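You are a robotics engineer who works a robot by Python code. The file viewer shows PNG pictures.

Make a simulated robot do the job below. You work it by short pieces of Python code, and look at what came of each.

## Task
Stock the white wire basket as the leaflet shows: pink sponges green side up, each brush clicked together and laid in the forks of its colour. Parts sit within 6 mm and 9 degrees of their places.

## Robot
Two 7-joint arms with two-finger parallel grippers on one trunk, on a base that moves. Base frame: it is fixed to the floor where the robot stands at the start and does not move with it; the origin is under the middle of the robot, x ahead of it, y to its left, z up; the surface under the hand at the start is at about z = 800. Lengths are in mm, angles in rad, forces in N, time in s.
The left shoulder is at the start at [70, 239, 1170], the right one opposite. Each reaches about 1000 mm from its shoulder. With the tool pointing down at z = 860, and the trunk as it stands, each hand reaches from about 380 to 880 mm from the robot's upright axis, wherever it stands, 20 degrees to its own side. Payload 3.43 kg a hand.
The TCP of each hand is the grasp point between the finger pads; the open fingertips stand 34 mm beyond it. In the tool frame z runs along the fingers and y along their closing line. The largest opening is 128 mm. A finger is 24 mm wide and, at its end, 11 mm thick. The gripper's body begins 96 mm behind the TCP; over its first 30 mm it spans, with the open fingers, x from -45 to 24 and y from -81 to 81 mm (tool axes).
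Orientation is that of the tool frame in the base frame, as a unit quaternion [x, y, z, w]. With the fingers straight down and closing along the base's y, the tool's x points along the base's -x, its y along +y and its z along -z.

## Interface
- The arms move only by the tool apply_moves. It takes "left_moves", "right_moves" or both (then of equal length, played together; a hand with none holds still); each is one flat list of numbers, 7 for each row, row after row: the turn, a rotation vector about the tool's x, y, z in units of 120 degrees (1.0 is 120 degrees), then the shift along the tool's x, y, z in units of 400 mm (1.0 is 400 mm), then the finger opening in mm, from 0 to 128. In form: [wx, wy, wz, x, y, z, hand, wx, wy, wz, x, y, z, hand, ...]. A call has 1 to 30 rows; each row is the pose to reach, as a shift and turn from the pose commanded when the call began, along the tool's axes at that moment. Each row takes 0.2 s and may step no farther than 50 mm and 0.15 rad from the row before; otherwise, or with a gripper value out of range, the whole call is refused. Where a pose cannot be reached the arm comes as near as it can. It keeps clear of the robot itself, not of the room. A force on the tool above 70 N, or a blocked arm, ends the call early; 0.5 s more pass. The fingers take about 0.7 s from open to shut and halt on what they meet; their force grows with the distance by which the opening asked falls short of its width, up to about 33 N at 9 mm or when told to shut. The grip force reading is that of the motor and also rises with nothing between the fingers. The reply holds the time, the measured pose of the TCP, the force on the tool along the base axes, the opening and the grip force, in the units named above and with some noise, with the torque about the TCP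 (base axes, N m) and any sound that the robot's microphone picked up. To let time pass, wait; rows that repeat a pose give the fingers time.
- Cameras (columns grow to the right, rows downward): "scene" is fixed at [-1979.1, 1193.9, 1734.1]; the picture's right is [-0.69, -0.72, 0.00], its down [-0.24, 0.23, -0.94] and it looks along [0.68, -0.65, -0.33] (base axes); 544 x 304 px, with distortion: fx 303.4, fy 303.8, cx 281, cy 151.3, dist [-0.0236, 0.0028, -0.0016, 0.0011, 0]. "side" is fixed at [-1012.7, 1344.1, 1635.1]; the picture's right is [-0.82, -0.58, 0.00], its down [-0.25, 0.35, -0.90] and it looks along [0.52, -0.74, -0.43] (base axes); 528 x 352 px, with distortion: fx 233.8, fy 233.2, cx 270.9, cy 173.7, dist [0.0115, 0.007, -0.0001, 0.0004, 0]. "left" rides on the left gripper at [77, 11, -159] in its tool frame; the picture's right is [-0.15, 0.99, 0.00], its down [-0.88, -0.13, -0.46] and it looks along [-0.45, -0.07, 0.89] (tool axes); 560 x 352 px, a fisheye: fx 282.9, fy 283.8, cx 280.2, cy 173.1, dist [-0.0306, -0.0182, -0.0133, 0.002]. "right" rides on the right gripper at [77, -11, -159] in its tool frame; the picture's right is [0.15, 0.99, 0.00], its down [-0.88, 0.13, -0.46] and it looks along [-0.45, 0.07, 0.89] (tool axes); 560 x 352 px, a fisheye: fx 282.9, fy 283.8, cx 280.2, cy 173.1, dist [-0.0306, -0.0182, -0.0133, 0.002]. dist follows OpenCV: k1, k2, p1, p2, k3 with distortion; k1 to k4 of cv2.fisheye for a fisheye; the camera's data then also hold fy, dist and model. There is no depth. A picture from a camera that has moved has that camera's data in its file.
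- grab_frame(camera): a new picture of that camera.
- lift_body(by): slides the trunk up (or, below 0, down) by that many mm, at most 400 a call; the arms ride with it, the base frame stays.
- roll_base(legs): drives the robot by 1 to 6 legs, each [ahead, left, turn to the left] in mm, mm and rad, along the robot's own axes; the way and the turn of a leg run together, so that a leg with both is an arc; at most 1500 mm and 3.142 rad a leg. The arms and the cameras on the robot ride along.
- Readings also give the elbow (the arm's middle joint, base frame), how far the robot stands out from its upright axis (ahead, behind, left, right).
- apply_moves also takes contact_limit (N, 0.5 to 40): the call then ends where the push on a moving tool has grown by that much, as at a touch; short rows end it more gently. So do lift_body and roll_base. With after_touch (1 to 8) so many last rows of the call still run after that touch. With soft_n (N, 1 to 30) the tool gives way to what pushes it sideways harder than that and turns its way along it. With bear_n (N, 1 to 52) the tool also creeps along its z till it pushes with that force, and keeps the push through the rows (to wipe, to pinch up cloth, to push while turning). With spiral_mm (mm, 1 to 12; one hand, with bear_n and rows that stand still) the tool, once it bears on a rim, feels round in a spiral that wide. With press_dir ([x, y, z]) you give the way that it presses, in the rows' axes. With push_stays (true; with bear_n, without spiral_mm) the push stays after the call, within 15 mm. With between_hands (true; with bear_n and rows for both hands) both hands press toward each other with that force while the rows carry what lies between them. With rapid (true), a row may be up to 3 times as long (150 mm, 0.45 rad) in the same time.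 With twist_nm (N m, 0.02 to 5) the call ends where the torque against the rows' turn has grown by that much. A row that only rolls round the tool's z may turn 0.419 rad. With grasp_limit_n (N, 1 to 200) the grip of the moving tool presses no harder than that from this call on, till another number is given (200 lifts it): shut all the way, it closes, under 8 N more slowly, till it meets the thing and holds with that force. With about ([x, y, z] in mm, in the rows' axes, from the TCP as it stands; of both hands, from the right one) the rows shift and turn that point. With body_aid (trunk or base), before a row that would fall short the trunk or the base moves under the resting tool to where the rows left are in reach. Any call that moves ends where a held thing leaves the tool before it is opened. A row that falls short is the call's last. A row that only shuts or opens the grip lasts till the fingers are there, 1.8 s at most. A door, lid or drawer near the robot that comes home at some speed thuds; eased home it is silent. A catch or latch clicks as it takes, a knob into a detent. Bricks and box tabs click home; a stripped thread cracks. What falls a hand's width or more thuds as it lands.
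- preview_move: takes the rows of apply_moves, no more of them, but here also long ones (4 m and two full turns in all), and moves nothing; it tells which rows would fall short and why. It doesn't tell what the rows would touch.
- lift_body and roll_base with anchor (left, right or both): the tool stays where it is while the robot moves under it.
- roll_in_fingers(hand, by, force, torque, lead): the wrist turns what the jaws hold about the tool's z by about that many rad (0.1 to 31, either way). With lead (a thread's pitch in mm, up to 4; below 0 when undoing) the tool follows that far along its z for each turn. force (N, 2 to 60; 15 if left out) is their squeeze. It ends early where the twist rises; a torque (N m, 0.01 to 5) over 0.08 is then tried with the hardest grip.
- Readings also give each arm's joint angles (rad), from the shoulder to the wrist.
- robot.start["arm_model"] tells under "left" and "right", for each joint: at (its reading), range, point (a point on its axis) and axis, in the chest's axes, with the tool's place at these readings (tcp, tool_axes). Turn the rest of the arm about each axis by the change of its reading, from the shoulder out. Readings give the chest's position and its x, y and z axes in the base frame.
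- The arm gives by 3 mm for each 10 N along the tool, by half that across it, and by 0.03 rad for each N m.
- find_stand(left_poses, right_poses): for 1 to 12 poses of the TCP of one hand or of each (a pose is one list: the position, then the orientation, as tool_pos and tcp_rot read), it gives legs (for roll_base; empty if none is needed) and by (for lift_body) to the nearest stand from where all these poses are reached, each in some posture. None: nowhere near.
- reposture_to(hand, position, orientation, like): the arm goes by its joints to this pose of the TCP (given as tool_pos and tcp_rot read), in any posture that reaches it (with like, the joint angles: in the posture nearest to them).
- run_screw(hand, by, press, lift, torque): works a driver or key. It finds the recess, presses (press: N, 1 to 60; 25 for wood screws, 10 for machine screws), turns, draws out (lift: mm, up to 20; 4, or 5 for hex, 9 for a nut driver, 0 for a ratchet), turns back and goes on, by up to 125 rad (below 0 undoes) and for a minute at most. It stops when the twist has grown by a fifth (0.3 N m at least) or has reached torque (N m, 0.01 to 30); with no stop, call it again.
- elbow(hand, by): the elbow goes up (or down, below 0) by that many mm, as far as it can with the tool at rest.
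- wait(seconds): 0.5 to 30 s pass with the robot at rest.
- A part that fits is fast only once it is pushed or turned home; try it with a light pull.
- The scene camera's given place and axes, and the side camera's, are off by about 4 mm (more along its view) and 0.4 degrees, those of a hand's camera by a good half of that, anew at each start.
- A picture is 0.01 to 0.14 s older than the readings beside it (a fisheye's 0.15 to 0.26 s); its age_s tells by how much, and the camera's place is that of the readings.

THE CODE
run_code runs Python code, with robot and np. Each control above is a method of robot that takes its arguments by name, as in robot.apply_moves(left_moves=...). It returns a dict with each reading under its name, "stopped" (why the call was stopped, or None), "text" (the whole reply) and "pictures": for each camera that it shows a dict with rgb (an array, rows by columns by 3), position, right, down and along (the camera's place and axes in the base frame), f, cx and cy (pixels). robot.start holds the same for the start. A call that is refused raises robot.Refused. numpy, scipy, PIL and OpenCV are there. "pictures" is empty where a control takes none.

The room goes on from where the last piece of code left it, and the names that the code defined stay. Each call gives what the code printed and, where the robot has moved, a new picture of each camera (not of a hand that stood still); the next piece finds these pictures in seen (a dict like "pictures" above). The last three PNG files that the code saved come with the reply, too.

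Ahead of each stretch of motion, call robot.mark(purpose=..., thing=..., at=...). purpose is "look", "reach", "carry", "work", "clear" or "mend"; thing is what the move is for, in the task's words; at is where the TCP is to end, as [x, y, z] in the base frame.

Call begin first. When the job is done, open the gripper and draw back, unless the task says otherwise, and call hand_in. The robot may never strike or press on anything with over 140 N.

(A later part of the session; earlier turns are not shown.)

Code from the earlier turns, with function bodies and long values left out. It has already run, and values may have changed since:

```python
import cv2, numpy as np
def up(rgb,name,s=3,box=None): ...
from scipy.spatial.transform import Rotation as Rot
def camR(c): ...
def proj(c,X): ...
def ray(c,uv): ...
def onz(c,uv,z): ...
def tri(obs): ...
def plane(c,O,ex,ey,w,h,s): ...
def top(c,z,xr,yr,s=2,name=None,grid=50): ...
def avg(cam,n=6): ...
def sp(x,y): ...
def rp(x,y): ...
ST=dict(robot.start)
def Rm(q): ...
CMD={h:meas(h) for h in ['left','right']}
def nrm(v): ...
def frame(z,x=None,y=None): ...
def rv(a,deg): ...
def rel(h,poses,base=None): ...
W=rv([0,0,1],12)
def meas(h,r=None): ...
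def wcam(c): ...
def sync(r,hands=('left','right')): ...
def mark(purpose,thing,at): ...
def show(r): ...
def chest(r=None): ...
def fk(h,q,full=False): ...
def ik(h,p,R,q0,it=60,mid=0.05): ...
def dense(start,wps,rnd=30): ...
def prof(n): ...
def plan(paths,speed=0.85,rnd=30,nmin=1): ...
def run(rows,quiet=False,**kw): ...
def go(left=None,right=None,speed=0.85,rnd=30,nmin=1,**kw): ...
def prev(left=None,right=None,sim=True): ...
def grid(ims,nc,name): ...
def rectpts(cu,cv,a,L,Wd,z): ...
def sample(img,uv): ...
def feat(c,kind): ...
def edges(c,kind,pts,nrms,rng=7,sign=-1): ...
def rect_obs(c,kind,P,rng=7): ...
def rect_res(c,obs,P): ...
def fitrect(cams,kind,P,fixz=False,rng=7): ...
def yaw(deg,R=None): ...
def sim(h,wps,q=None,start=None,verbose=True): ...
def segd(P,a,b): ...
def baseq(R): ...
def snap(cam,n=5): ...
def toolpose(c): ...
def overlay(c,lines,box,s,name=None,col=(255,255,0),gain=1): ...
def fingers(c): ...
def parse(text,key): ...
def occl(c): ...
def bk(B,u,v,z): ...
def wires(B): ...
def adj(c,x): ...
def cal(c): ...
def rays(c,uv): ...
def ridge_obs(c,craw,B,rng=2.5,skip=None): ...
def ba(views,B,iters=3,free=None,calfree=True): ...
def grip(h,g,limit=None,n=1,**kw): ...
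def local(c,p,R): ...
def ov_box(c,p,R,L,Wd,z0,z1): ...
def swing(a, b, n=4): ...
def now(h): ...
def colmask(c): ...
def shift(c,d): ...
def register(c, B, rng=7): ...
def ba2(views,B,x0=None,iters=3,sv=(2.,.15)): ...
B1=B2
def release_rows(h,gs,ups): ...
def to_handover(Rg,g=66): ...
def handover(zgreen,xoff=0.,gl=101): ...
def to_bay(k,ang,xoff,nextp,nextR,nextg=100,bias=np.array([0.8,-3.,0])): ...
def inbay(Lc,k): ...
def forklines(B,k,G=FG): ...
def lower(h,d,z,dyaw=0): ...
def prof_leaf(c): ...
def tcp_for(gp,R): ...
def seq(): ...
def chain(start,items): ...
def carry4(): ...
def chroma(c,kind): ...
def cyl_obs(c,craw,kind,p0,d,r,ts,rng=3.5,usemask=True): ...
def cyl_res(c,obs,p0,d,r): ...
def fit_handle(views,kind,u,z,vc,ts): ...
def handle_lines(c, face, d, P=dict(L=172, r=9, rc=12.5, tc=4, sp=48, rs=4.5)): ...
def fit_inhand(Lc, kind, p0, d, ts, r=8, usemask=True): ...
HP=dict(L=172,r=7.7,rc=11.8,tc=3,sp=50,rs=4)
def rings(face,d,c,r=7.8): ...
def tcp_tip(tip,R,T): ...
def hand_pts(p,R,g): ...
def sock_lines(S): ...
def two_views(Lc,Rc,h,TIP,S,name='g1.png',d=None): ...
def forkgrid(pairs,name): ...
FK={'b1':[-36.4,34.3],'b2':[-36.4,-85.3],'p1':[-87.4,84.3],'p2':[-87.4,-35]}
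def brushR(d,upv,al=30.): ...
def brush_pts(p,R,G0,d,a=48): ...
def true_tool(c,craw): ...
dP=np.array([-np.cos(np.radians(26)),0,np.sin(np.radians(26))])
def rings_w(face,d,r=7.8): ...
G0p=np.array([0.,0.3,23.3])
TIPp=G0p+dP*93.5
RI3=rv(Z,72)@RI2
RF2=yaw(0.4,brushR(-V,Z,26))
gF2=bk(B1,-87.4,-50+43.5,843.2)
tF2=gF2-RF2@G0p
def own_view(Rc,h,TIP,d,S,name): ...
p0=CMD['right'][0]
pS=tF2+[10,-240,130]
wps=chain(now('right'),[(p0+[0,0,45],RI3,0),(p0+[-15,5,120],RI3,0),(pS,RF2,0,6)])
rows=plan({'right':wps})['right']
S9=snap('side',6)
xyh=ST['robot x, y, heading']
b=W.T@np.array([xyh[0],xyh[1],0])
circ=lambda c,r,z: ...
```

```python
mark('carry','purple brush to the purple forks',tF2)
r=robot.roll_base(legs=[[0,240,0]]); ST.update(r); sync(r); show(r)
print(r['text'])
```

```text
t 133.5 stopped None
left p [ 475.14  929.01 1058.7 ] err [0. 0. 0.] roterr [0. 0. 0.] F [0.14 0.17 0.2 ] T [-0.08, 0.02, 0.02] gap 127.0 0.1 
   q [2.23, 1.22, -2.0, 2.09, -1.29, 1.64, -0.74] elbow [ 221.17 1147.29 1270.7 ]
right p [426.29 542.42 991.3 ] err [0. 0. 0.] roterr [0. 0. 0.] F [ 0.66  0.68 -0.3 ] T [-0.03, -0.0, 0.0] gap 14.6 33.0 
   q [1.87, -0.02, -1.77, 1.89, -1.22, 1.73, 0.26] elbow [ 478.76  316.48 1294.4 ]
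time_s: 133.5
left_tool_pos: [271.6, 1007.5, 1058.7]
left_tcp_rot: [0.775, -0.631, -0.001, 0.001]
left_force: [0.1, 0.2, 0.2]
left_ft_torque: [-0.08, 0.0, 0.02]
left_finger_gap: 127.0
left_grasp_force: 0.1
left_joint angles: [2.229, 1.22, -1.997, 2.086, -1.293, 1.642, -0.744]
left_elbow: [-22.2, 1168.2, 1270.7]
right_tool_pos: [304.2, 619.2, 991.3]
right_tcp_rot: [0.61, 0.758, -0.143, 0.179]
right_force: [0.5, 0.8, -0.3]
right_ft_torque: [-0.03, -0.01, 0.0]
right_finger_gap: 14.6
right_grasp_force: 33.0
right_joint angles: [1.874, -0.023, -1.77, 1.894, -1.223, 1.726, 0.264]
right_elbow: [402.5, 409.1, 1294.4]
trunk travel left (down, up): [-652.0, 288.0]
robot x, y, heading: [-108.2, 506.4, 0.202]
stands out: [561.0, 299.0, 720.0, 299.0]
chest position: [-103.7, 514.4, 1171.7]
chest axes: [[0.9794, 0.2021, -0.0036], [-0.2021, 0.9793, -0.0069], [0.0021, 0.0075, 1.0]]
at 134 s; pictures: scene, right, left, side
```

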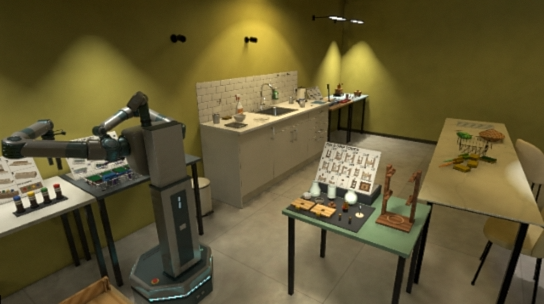

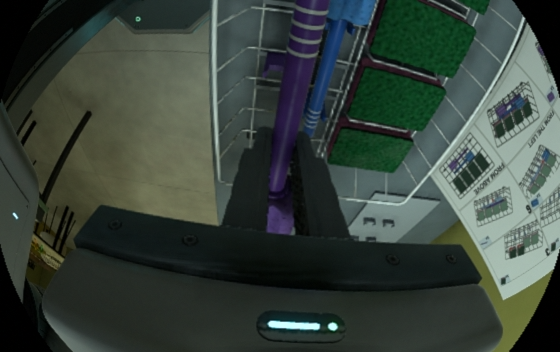

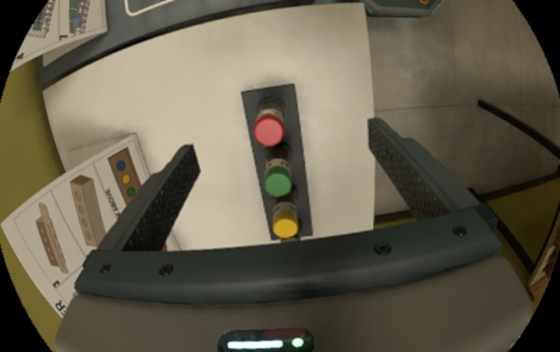

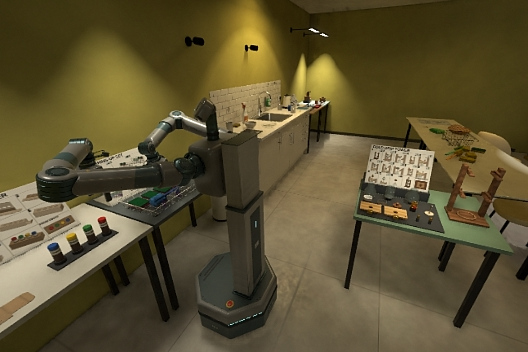

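```python
r=robot.wait(seconds=0.5); ST.update(r); sync(r); show(r)
R29=snap('right',8)
c=register(R29,B1,rng=12)
pt,Rt=true_tool(c,R29); print('true tool',pt,'reading',meas('right')[0],'rot',np.degrees(Rot.from_matrix(Rt@meas('right')[1].T).as_rotvec()))
face=pt+Rt@(TIPp-dP*50)
L_=[list(w) for w in wires(B1)]+sum([forklines(B1,k) for k in ('b1','b2','p1','p2')],[])
overlay(c,L_+handle_lines(c,face,Rt@dP,HP),(190,0,540,240),5,'g1.png',gain=1.5)
overlay(c,[],(190,0,540,240),5,'g2.png',gain=1.5)
print('face',face,'dir',Rt@dP, FK)
```

```text
t 134.0 stopped None
left p [ 474.7  928.9 1060.2] err [0. 0. 0.] roterr [0. 0. 0.] F [-0.07  0.63 -0.3 ] T [-0.05, -0.01, -0.02] gap 127.0 0.0 
   q [2.23, 1.23, -2.0, 2.08, -1.3, 1.64, -0.75] elbow [ 217.44 1149.   1265.8 ]
right p [426.18 542.86 991.3 ] err [0. 0. 0.] roterr [0. 0. 0.] F [ 0.34  0.64 -0.6 ] T [-0.01, -0.04, -0.03] gap 14.6 32.7 
   q [1.87, -0.03, -1.77, 1.88, -1.22, 1.73, 0.26] elbow [ 481.82  319.3  1294.3 ]
n 104 coarse (np.float64(1.0), np.float64(-5.0)) shift [ 1.02 -7.35  1.26] rot [0.46, 0.05, 0.02] med 0.24
true tool [427.96 535.08 994.98] reading [426.18 542.86 991.3 ] rot [ 0.44 -0.05  0.01]
face [428.68 481.35 974.1 ] dir [ 0.01 -1.    0.  ] {'b1': [-36.4, 34.3], 'b2': [-36.4, -85.3], 'p1': [-87.4, 84.3], 'p2': [-87.4, -35]}
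at 134 s; pictures: scene, side, g1.png, g2.png
```

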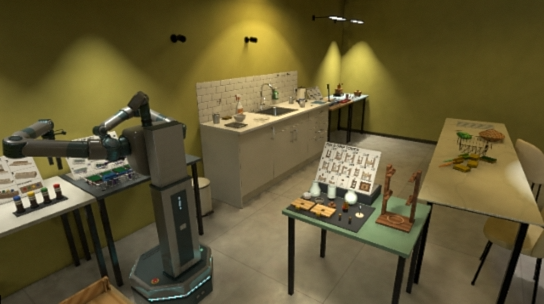

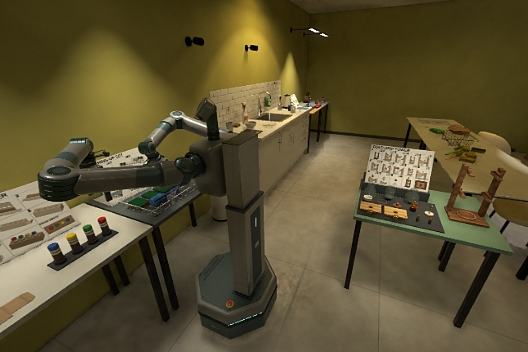

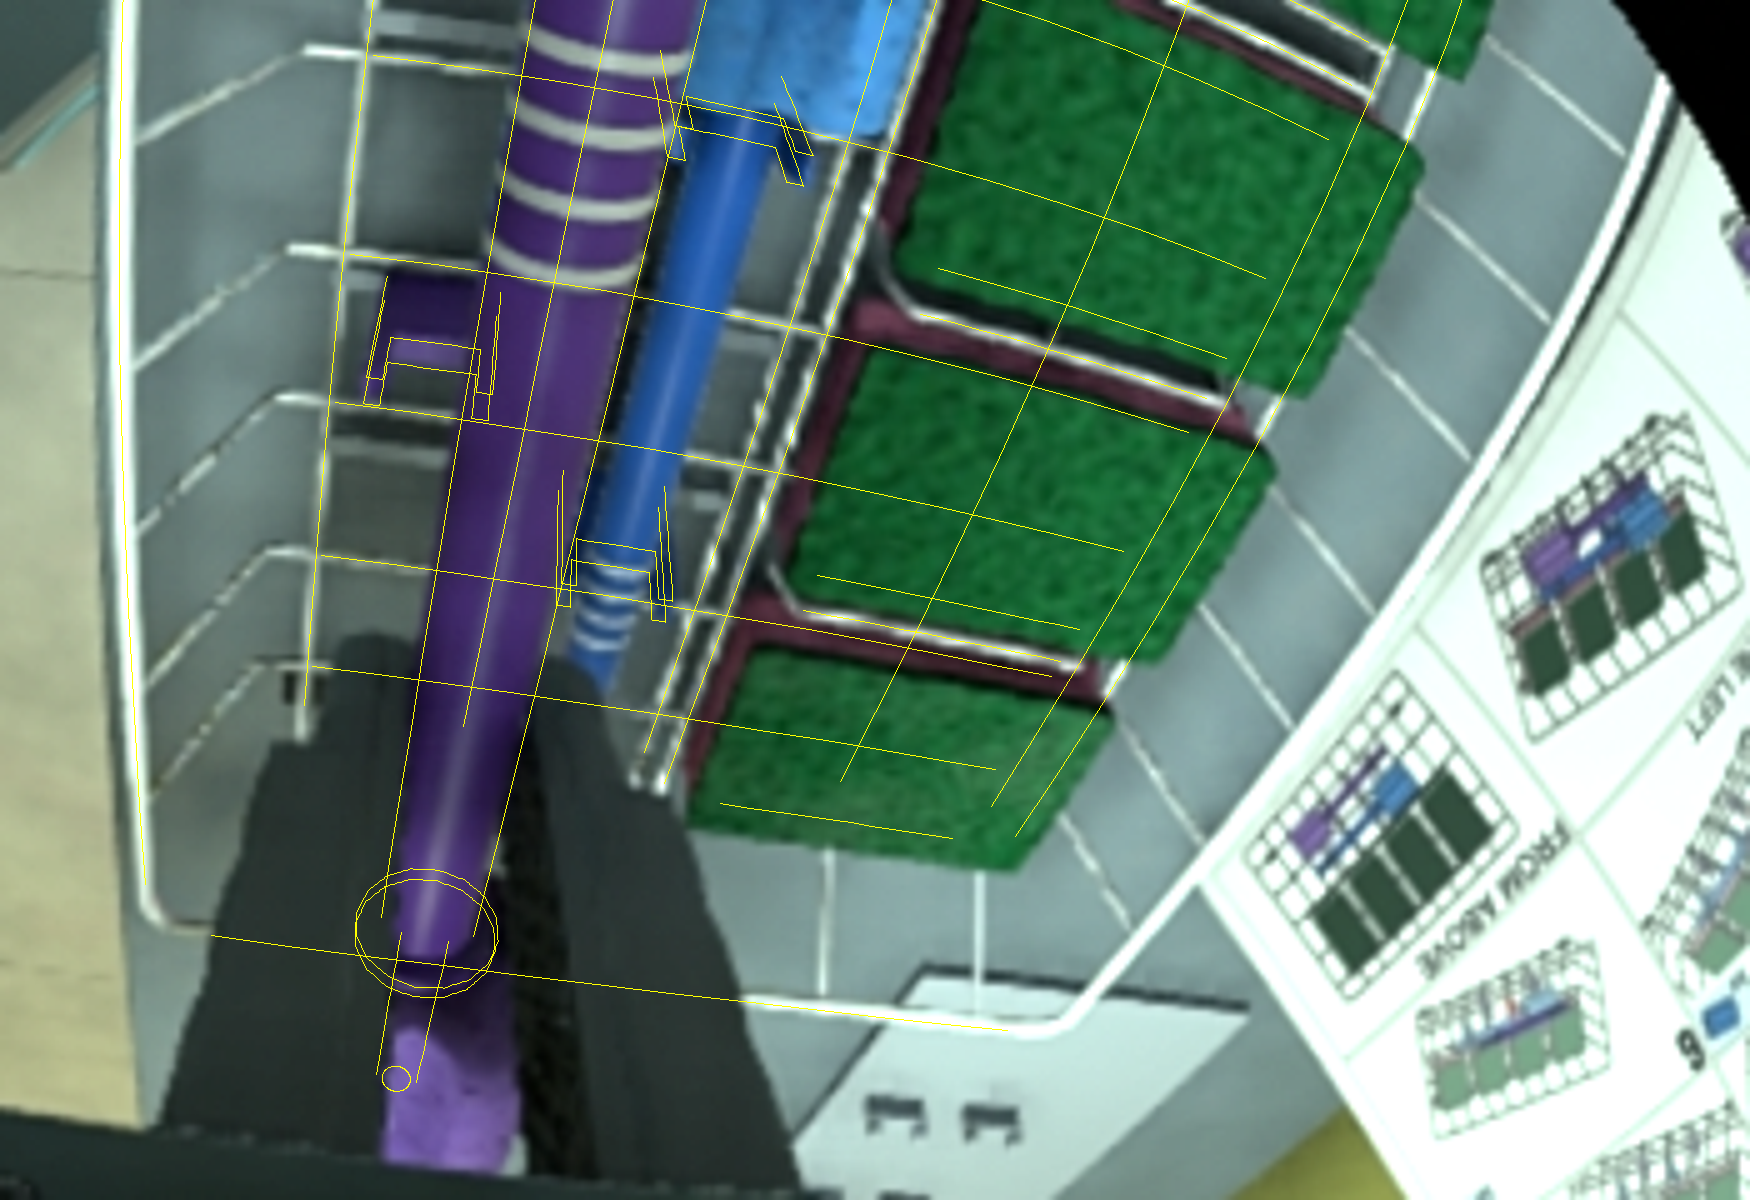

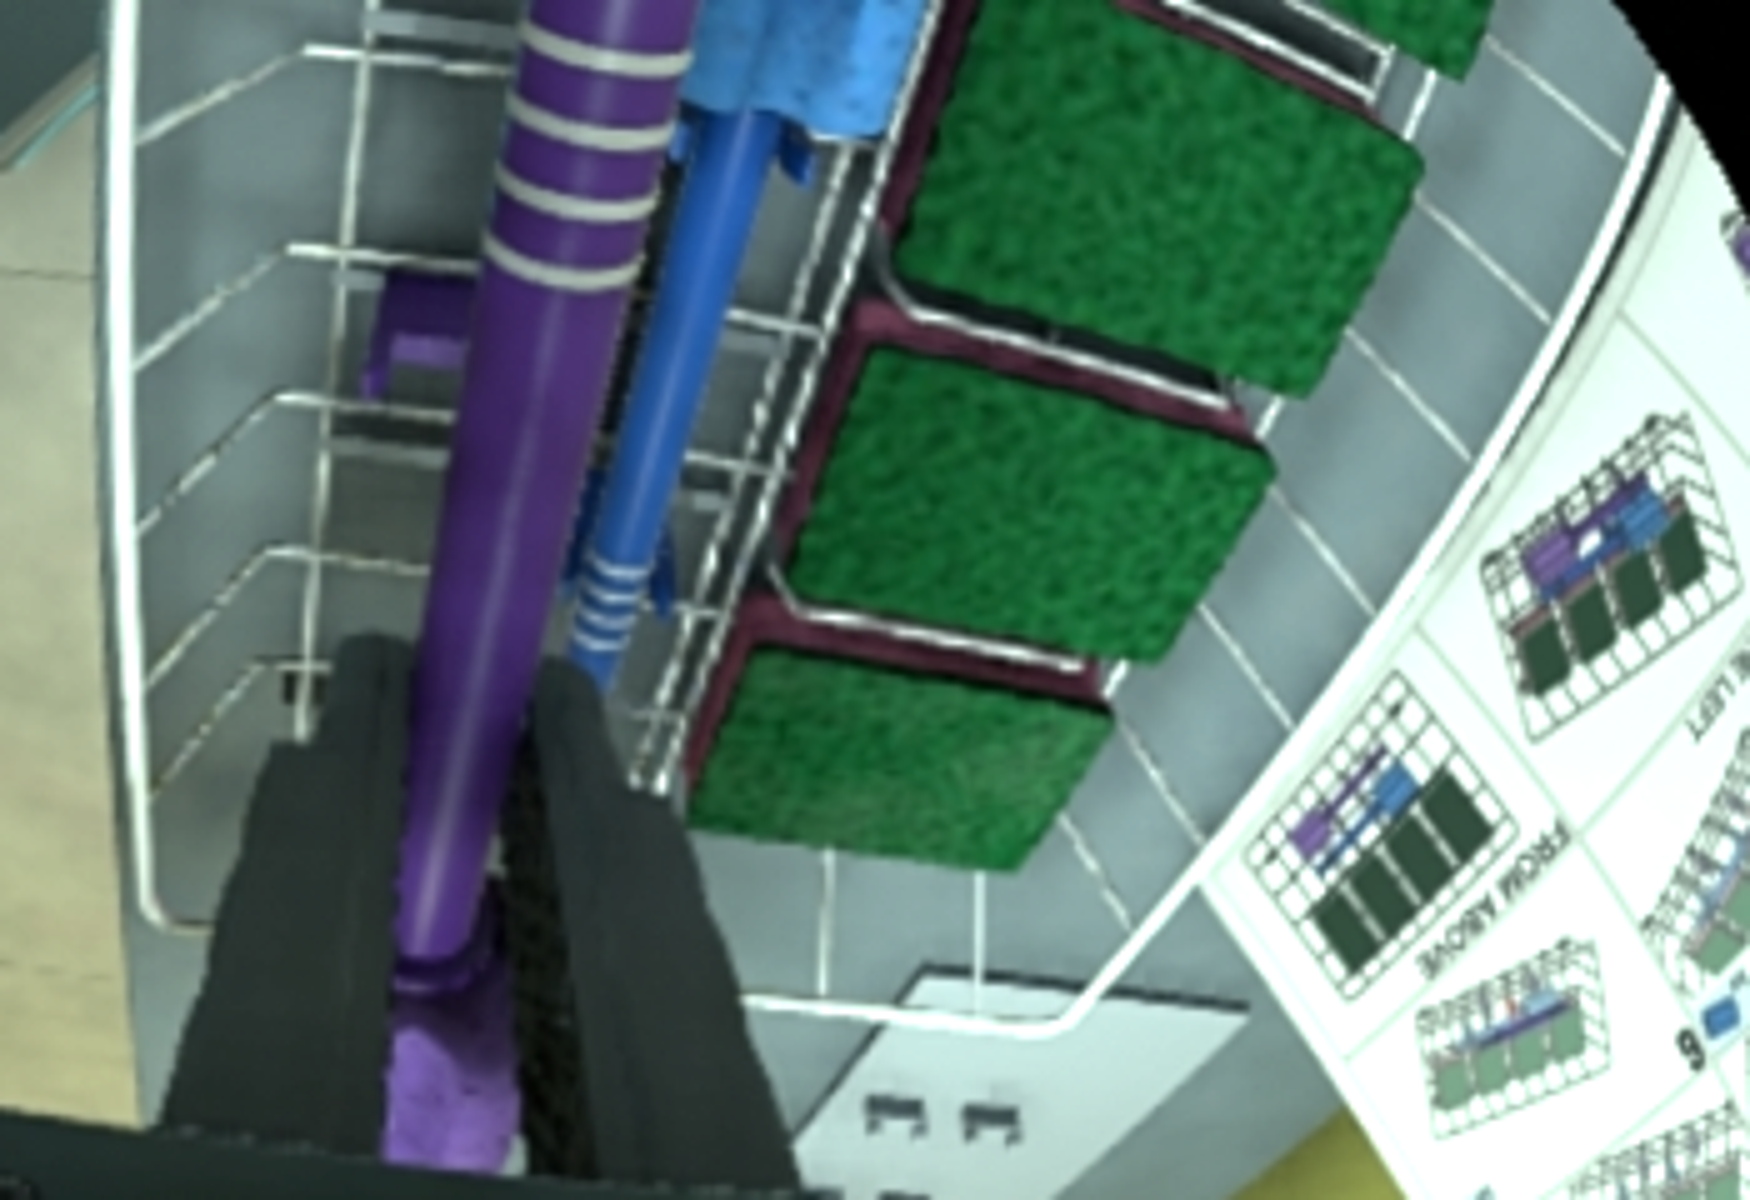

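```python
OFF=np.array([1.5,-7.0,1.5])
pA=tF2+[0,0,26]-OFF
w=[(pA+[0,0,45],RF2,0),(pA,RF2,0)]
prev(right=w)
mark('carry','purple brush into the purple forks',tF2-OFF)
r=go(right=w,speed=0.55)
r=robot.wait(seconds=0.5); ST.update(r)
R30=snap('right',8)
c=register(R30,B1,rng=12)
pt,Rt=true_tool(c,R30); print('true tool',pt,'reading',meas('right')[0],'rot',np.degrees(Rot.from_matrix(Rt@meas('right')[1].T).as_rotvec()))
face=pt+Rt@(TIPp-dP*50)
overlay(c,L_+handle_lines(c,face,Rt@dP,HP),(150,0,500,240),5,'g1.png',gain=1.5)
print('face',face,'want',bk(B1,-87.4,-50,843.2),'dir',Rt@dP)
```

```text
4 rows: every row is in reach
   right [1.76, -0.1, -1.95, 1.87, -1.35, 1.57, 0.31] worst 0.0 elbow [ 489.18  352.67 1239.69]
t 135.5 stopped None
left p [ 474.11  927.09 1062.  ] err [-0.59 -1.82  1.8 ] roterr [ 0.07 -0.09 -0.16] F [-0.43 -0.11  0.2 ] T [-0.03, 0.01, -0.04] gap 127.0 0.0 
   q [2.23, 1.23, -2.0, 2.08, -1.3, 1.64, -0.75] elbow [ 222.04 1149.96 1268.9 ]
right p [415.21 545.6  890.4 ] err [ 0.05 -2.73  1.76] roterr [ 0.44 -0.11 -0.06] F [-0.71 -0.46 -0.3 ] T [-0.01, 0.01, -0.01] gap 14.6 32.6 
   q [1.72, -0.08, -1.9, 1.89, -1.39, 1.63, 0.34] elbow [ 493.28  341.5  1221.3 ]
  > right joints allow a turn about the tool's z of: [2.793, -3.316]
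n 56 coarse (np.float64(0.0), np.float64(0.0)) shift [-0.42  0.35  0.67] rot [0.03, 0.05, -0.13] med 0.31
true tool [415.97 545.99 892.08] reading [415.19 545.5  890.5 ] rot [-0.07 -0.11  0.29]
face [416.82 492.39 870.87] want [417.3  487.62 843.2 ] dir [ 0.01 -1.   -0.  ]
at 136 s; pictures: scene, right, side, g1.png
```

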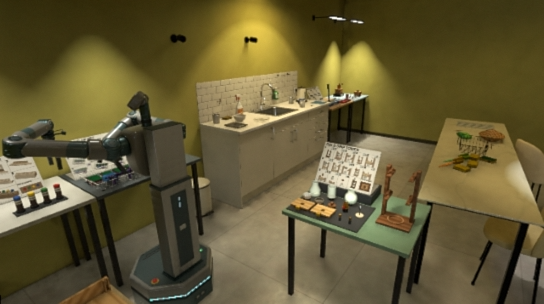

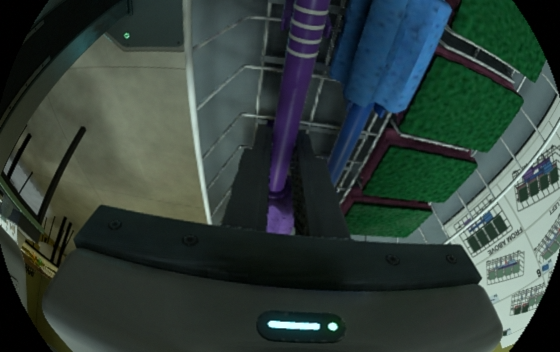

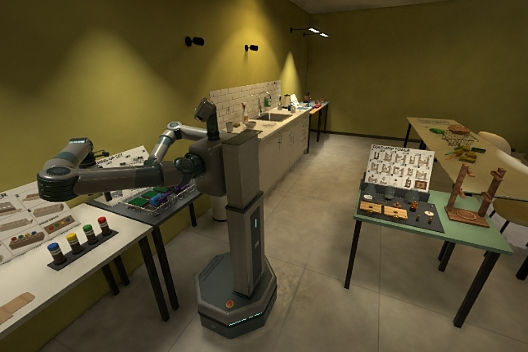

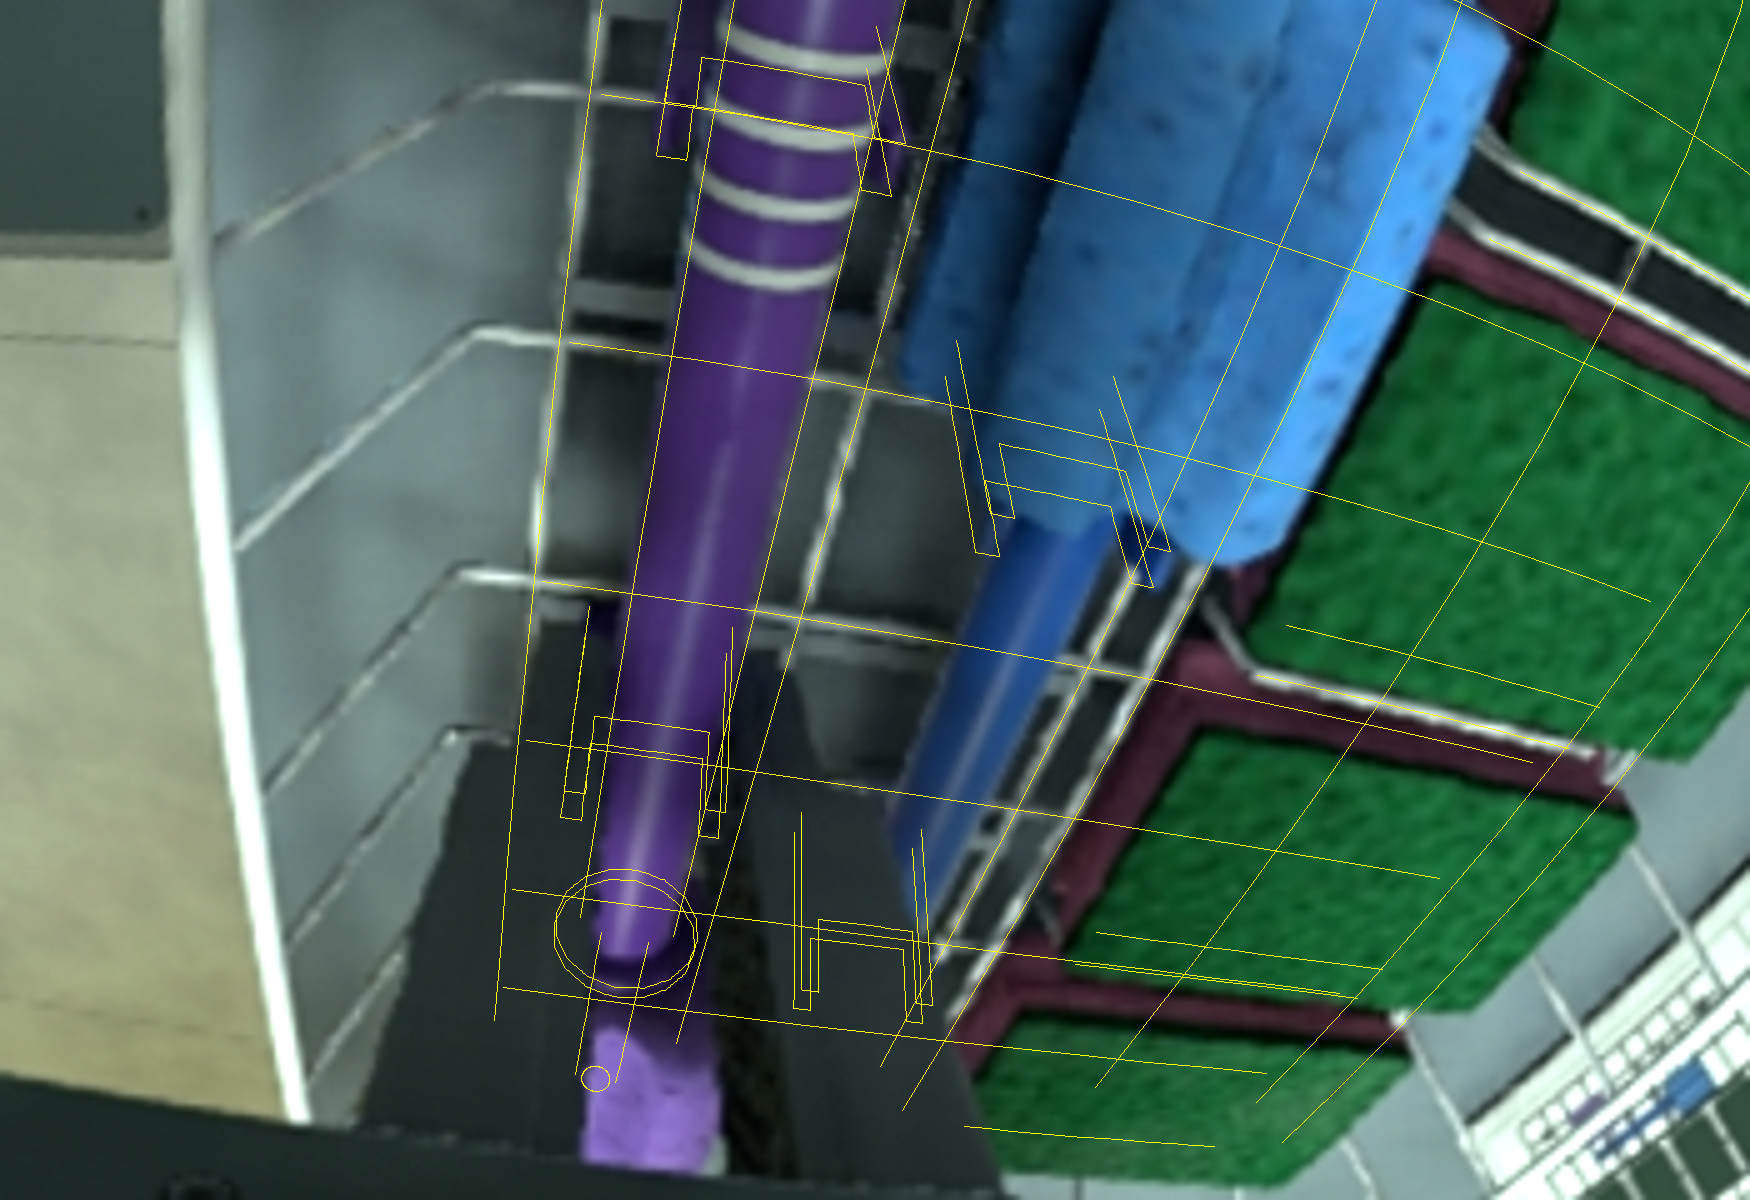

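```python
a=overlay(c,forklines(B1,'p1')+forklines(B1,'p2')+rings_w(face,Rt@dP)+handle_lines(c,face,Rt@dP,HP),(260,0,350,90),10,gain=2.2)
b=overlay(c,[],(260,0,350,90),10,gain=2.2)
grid([a,b],2,'g1.png')
print(R30['position'],R29['position'],r['robot x, y, heading'],r['chest position'],r['chest axes'])
c29=register(R29,B1,rng=12)
for cc,nm in ((cal(R29),'a'),(cal(R30),'b')):
    overlay(cc,[list(w) for w in wires(B1)],(170,0,520,240),5,'g2%s.png'%nm,gain=1.4)
```

```text
[ 403.81  683.89 1001.2 ] [ 414.73  681.36 1102.7 ] [-108.3, 506.8, 0.202] [-103.2, 510.0, 1170.9] [[0.9793, 0.2025, -0.0036], [-0.2025, 0.9793, -0.0023], [0.003, 0.0029, 1.0]]
n 104 coarse (np.float64(1.0), np.float64(-5.0)) shift [ 1.02 -7.35  1.26] rot [0.46, 0.05, 0.02] med 0.24
at 136 s; pictures: g1.png, g2a.png, g2b.png
```

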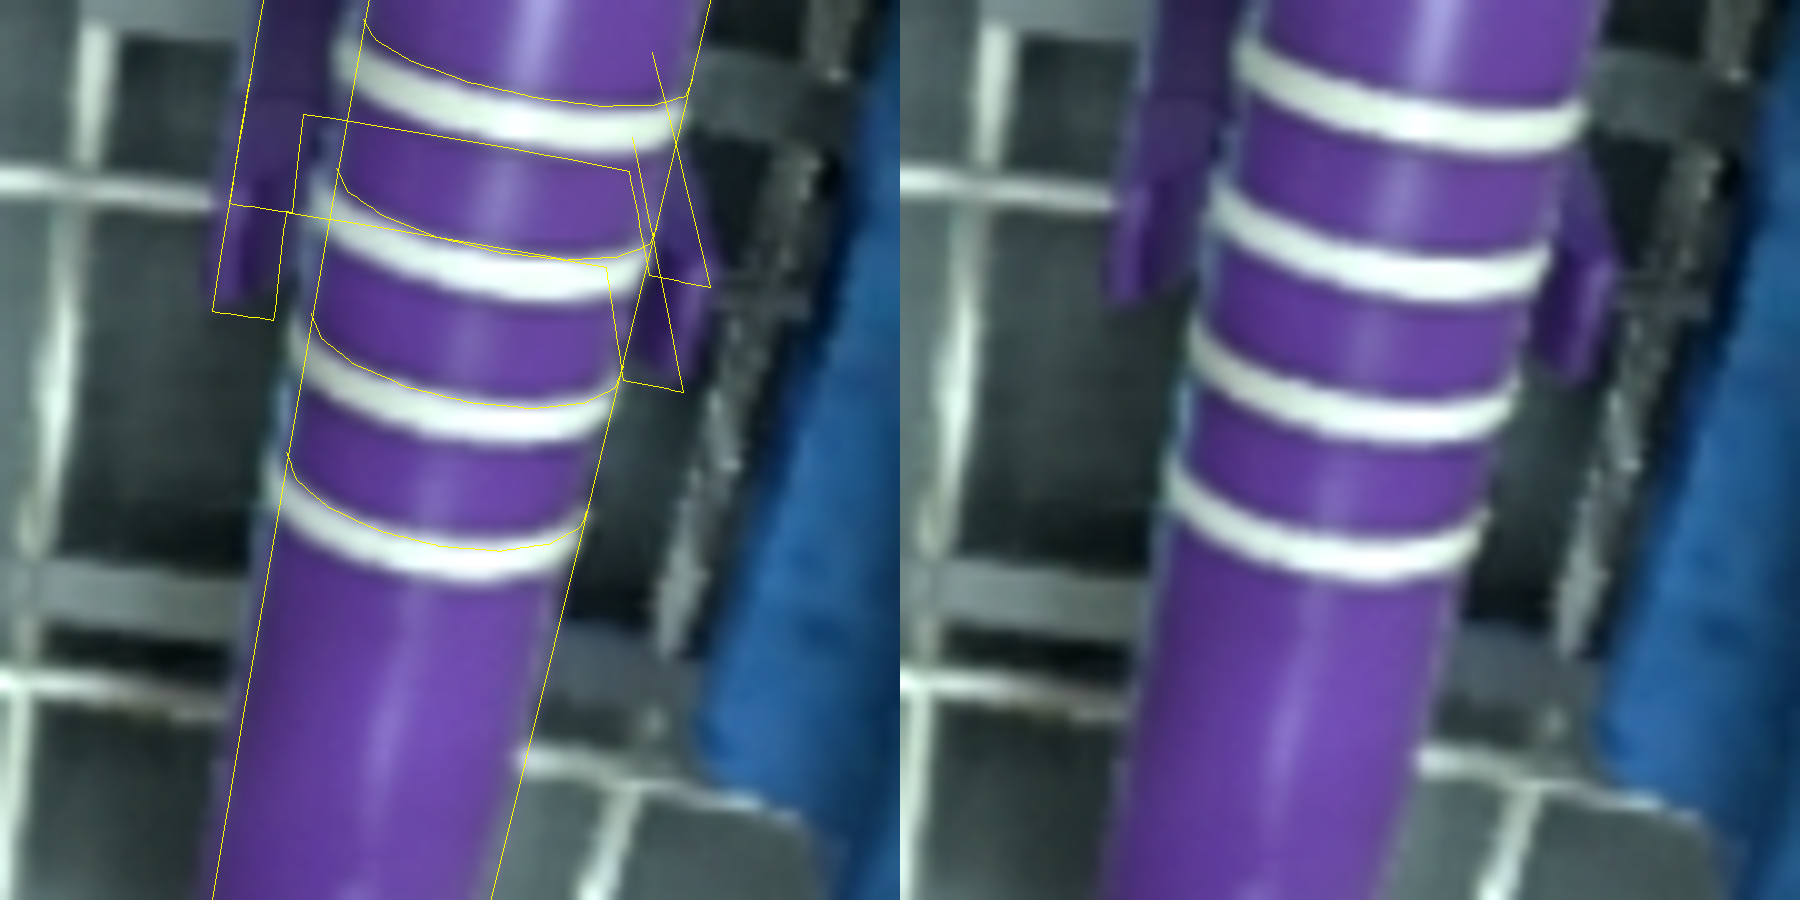

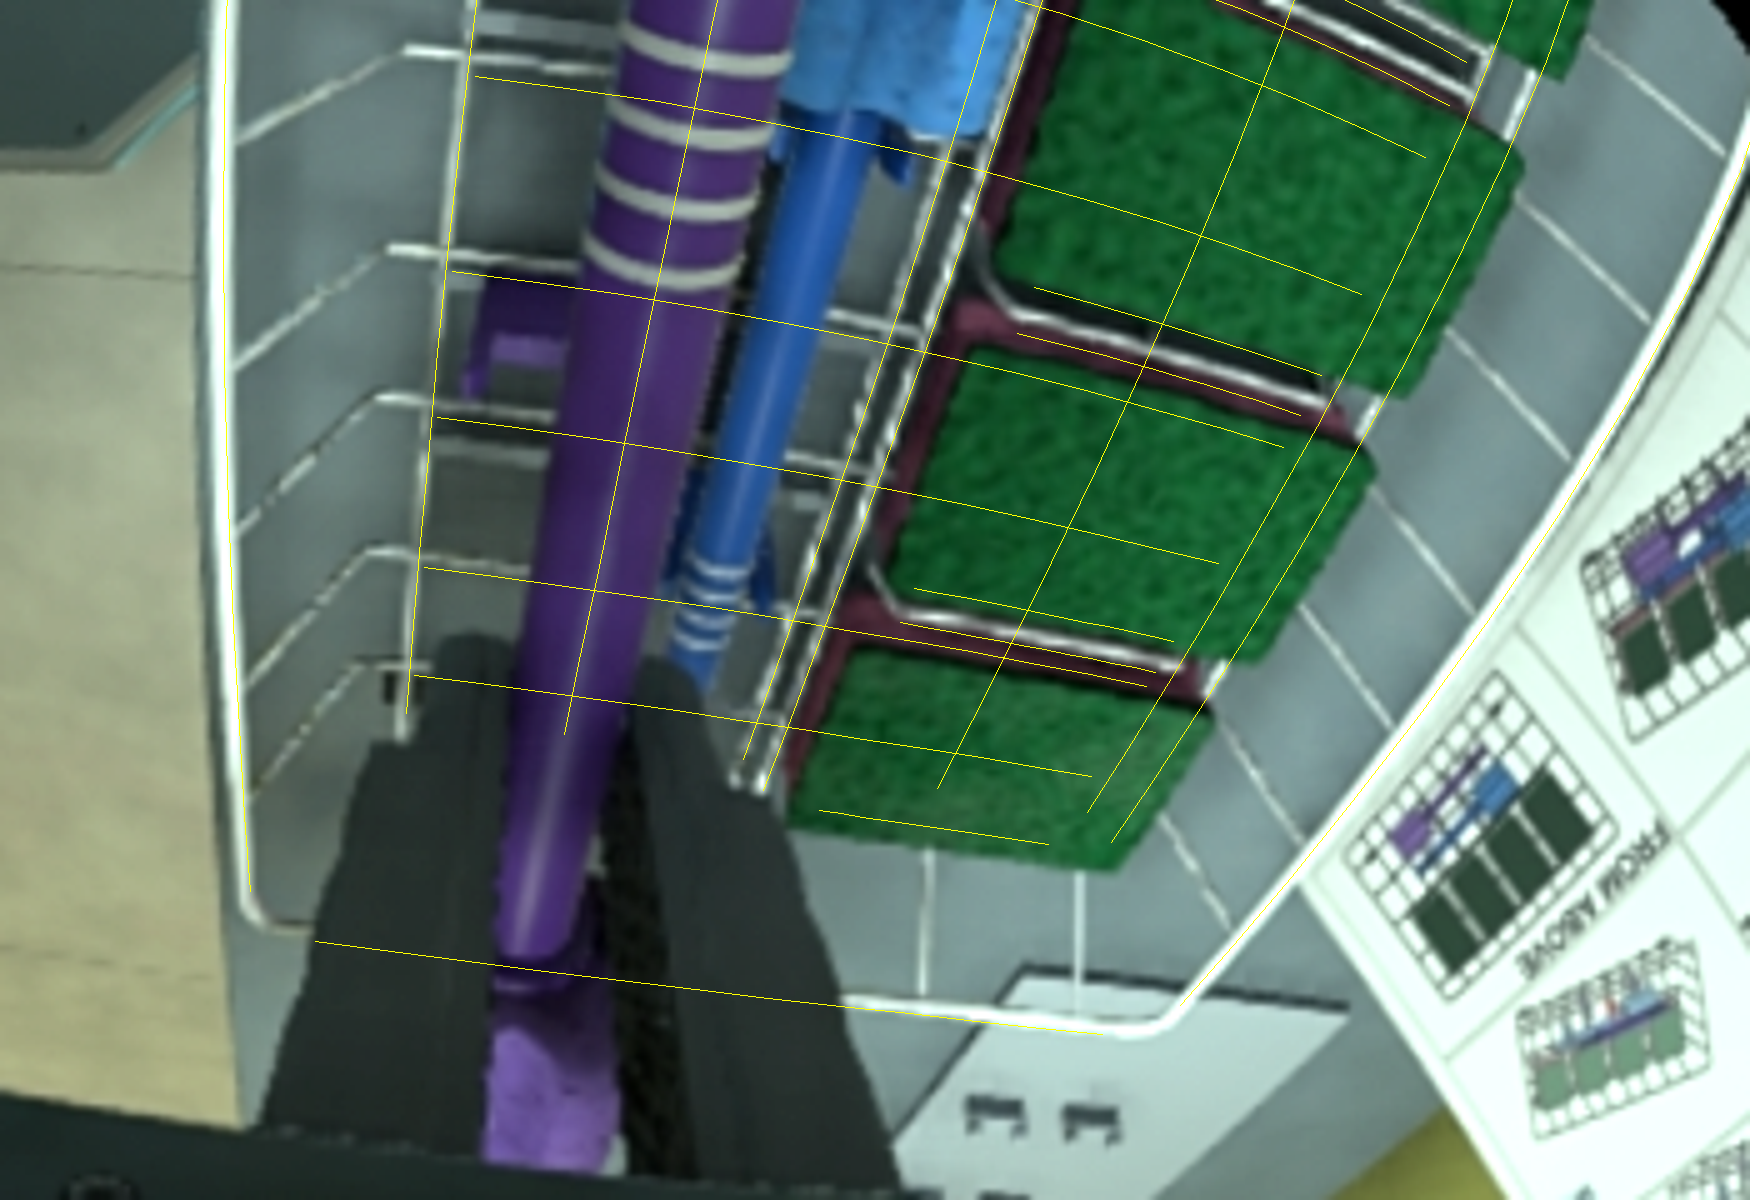

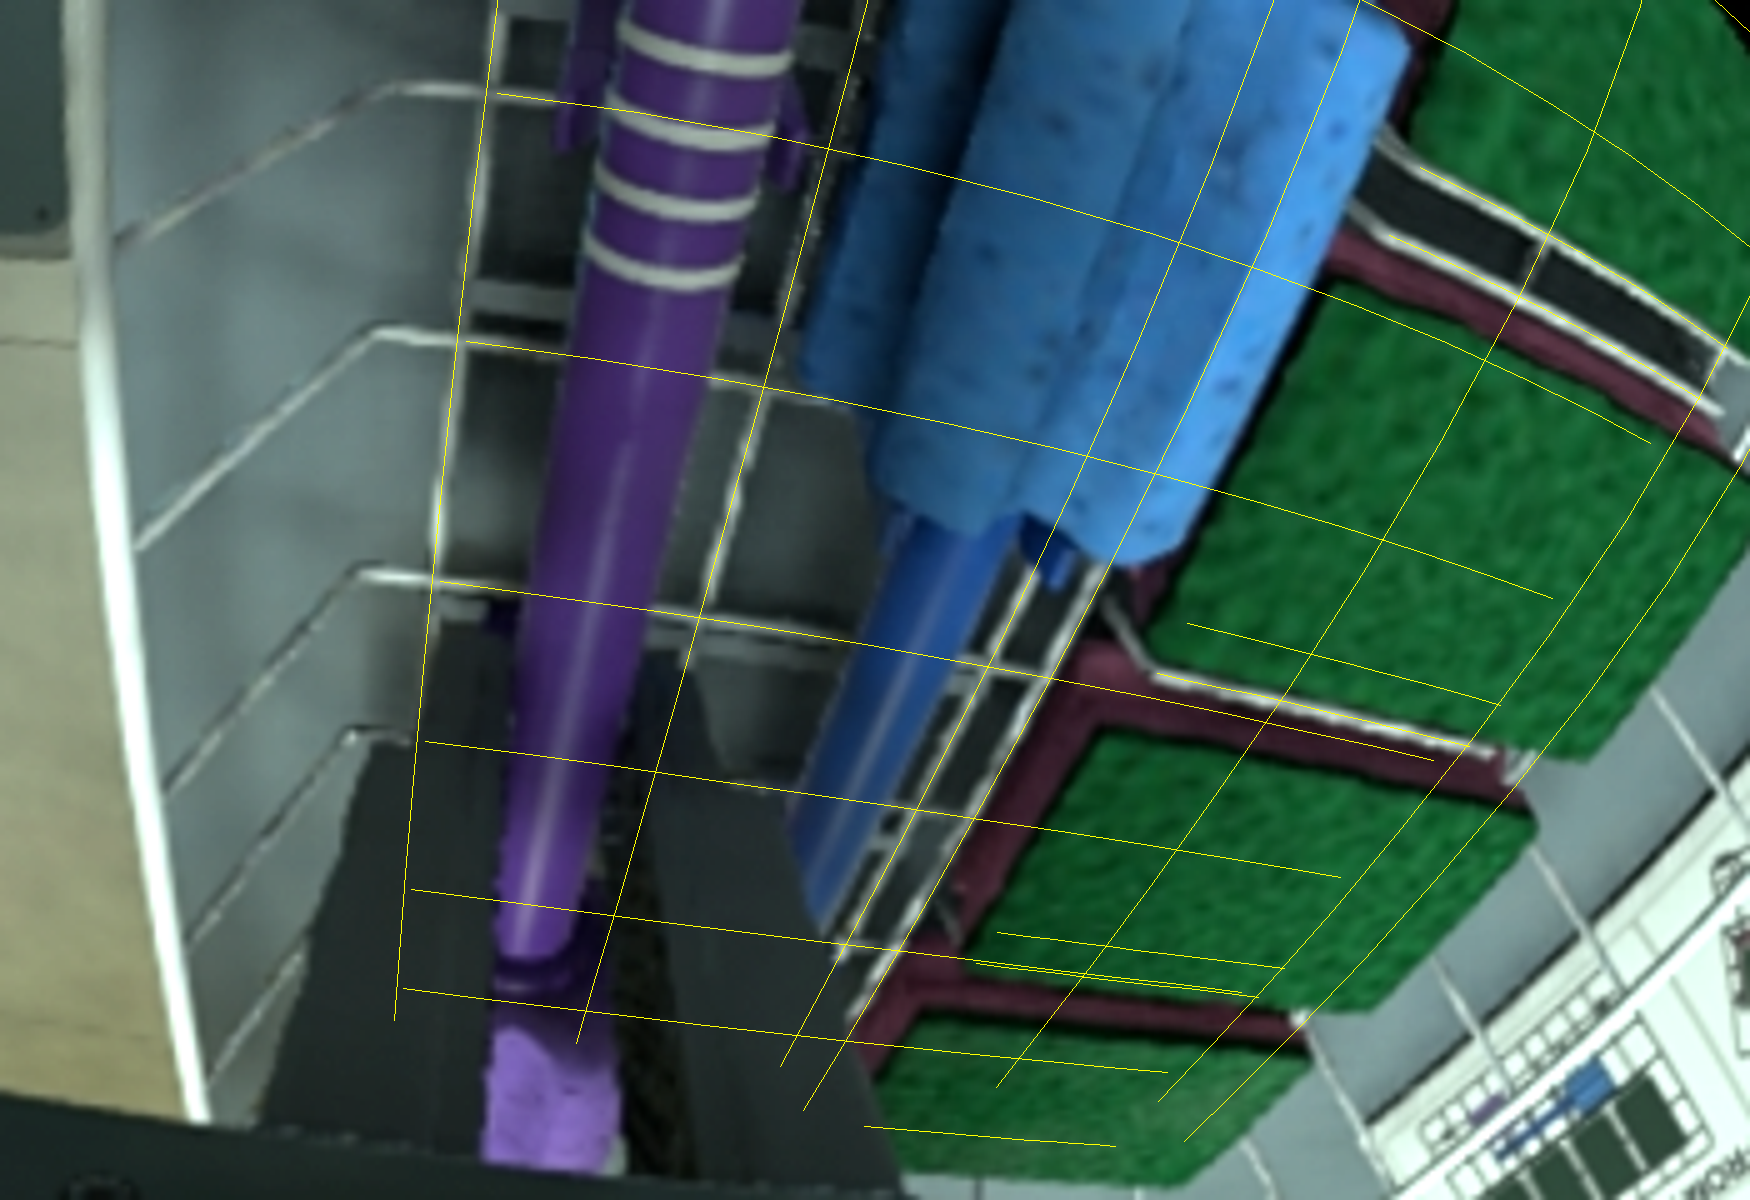

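```python
pB=pA+np.array([1.0,-4.0,0])
rows=[(pA+(pB-pA)*min(1,d/9)+[0,0,-d],RF2,0) for d in (4.5,9,13.5,18,22,25,27.5,29.5)]
r=run({'right':rows},contact_limit=4)
if r['stopped']: CMD['right']=(np.array([pB[0],pB[1],meas('right')[0][2]]),RF2)
r=robot.wait(seconds=0.5); ST.update(r); show(r)
R31=snap('right',8)
c=register(R31,B1,rng=6)
pt,Rt=true_tool(c,R31); print('true tool',pt,'reading',meas('right')[0],'rot',np.degrees(Rot.from_matrix(Rt@meas('right')[1].T).as_rotvec()))
face=pt+Rt@(TIPp-dP*50)
overlay(c,L_+handle_lines(c,face,Rt@dP,HP)+rings_w(bk(B1,-87.4,-50,843.2),Rt@dP),(150,0,500,240),5,'g1.png',gain=1.5)
print('face',face,'want',bk(B1,-87.4,-50,843.2),'dir',Rt@dP)
```

```text
t 138.3 stopped stopped in row 8 (right hand): the force on the tool changed by as much as was asked; the commanded pose now lies on the row's line, as far along as the tool got
left p [ 474.37  927.34 1061.6 ] err [-0.33 -1.57  1.4 ] roterr [ 0.07 -0.09 -0.16] F [-0.04  0.31  0.1 ] T [0.0, 0.01, -0.01] gap 127.0 0.0 
   q [2.23, 1.23, -2.0, 2.08, -1.3, 1.64, -0.75] elbow [ 222.04 1149.96 1268.9 ]
right p [417.28 541.88 863.8 ] err [ 1.12 -2.45  4.66] roterr [ 0.53 -0.04 -0.08] F [ 0.39 -0.08 -0.5 ] T [0.03, 0.01, 0.02] gap 14.6 33.1 
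   q [1.68, -0.08, -1.94, 1.88, -1.43, 1.6, 0.34] elbow [ 492.93  341.27 1208.8 ]
  > right joints allow a turn about the tool's z of: [2.793, -3.316]
  > stopped in row 8 (right hand): the force on the tool changed by as much as was asked; the commanded pose now lies on the row's line, as far along as the tool got
t 138.8 stopped None
left p [ 474.21  927.06 1062.  ] err [-0.49 -1.84  1.8 ] roterr [ 0.07 -0.09 -0.16] F [ 0.   0.  -0.2] T [-0.01, 0.02, 0.01] gap 127.0 0.1 
   q [2.23, 1.23, -2.0, 2.08, -1.3, 1.64, -0.75] elbow [ 222.04 1149.96 1268.9 ]
right p [416.58 540.5  864.  ] err [ 0.42 -3.83  0.2 ] roterr [ 0.35 -0.04 -0.15] F [ 0.01 -0.41 -1.1 ] T [0.01, 0.01, 0.0] gap 14.6 32.6 
   q [1.68, -0.08, -1.94, 1.88, -1.43, 1.6, 0.34] elbow [ 493.87  339.95 1206.3 ]
n 49 coarse (np.float64(0.0), np.float64(2.0)) shift [-0.62  0.98  0.47] rot [0.28, 0.17, -0.17] med 0.56
true tool [417.78 541.34 866.29] reading [416.58 540.5  864.  ] rot [ 0.13 -0.02  0.29]
face [418.6  487.81 844.9 ] want [417.3  487.62 843.2 ] dir [ 0.01 -1.   -0.01]
at 139 s; pictures: scene, right, side, g1.png
```

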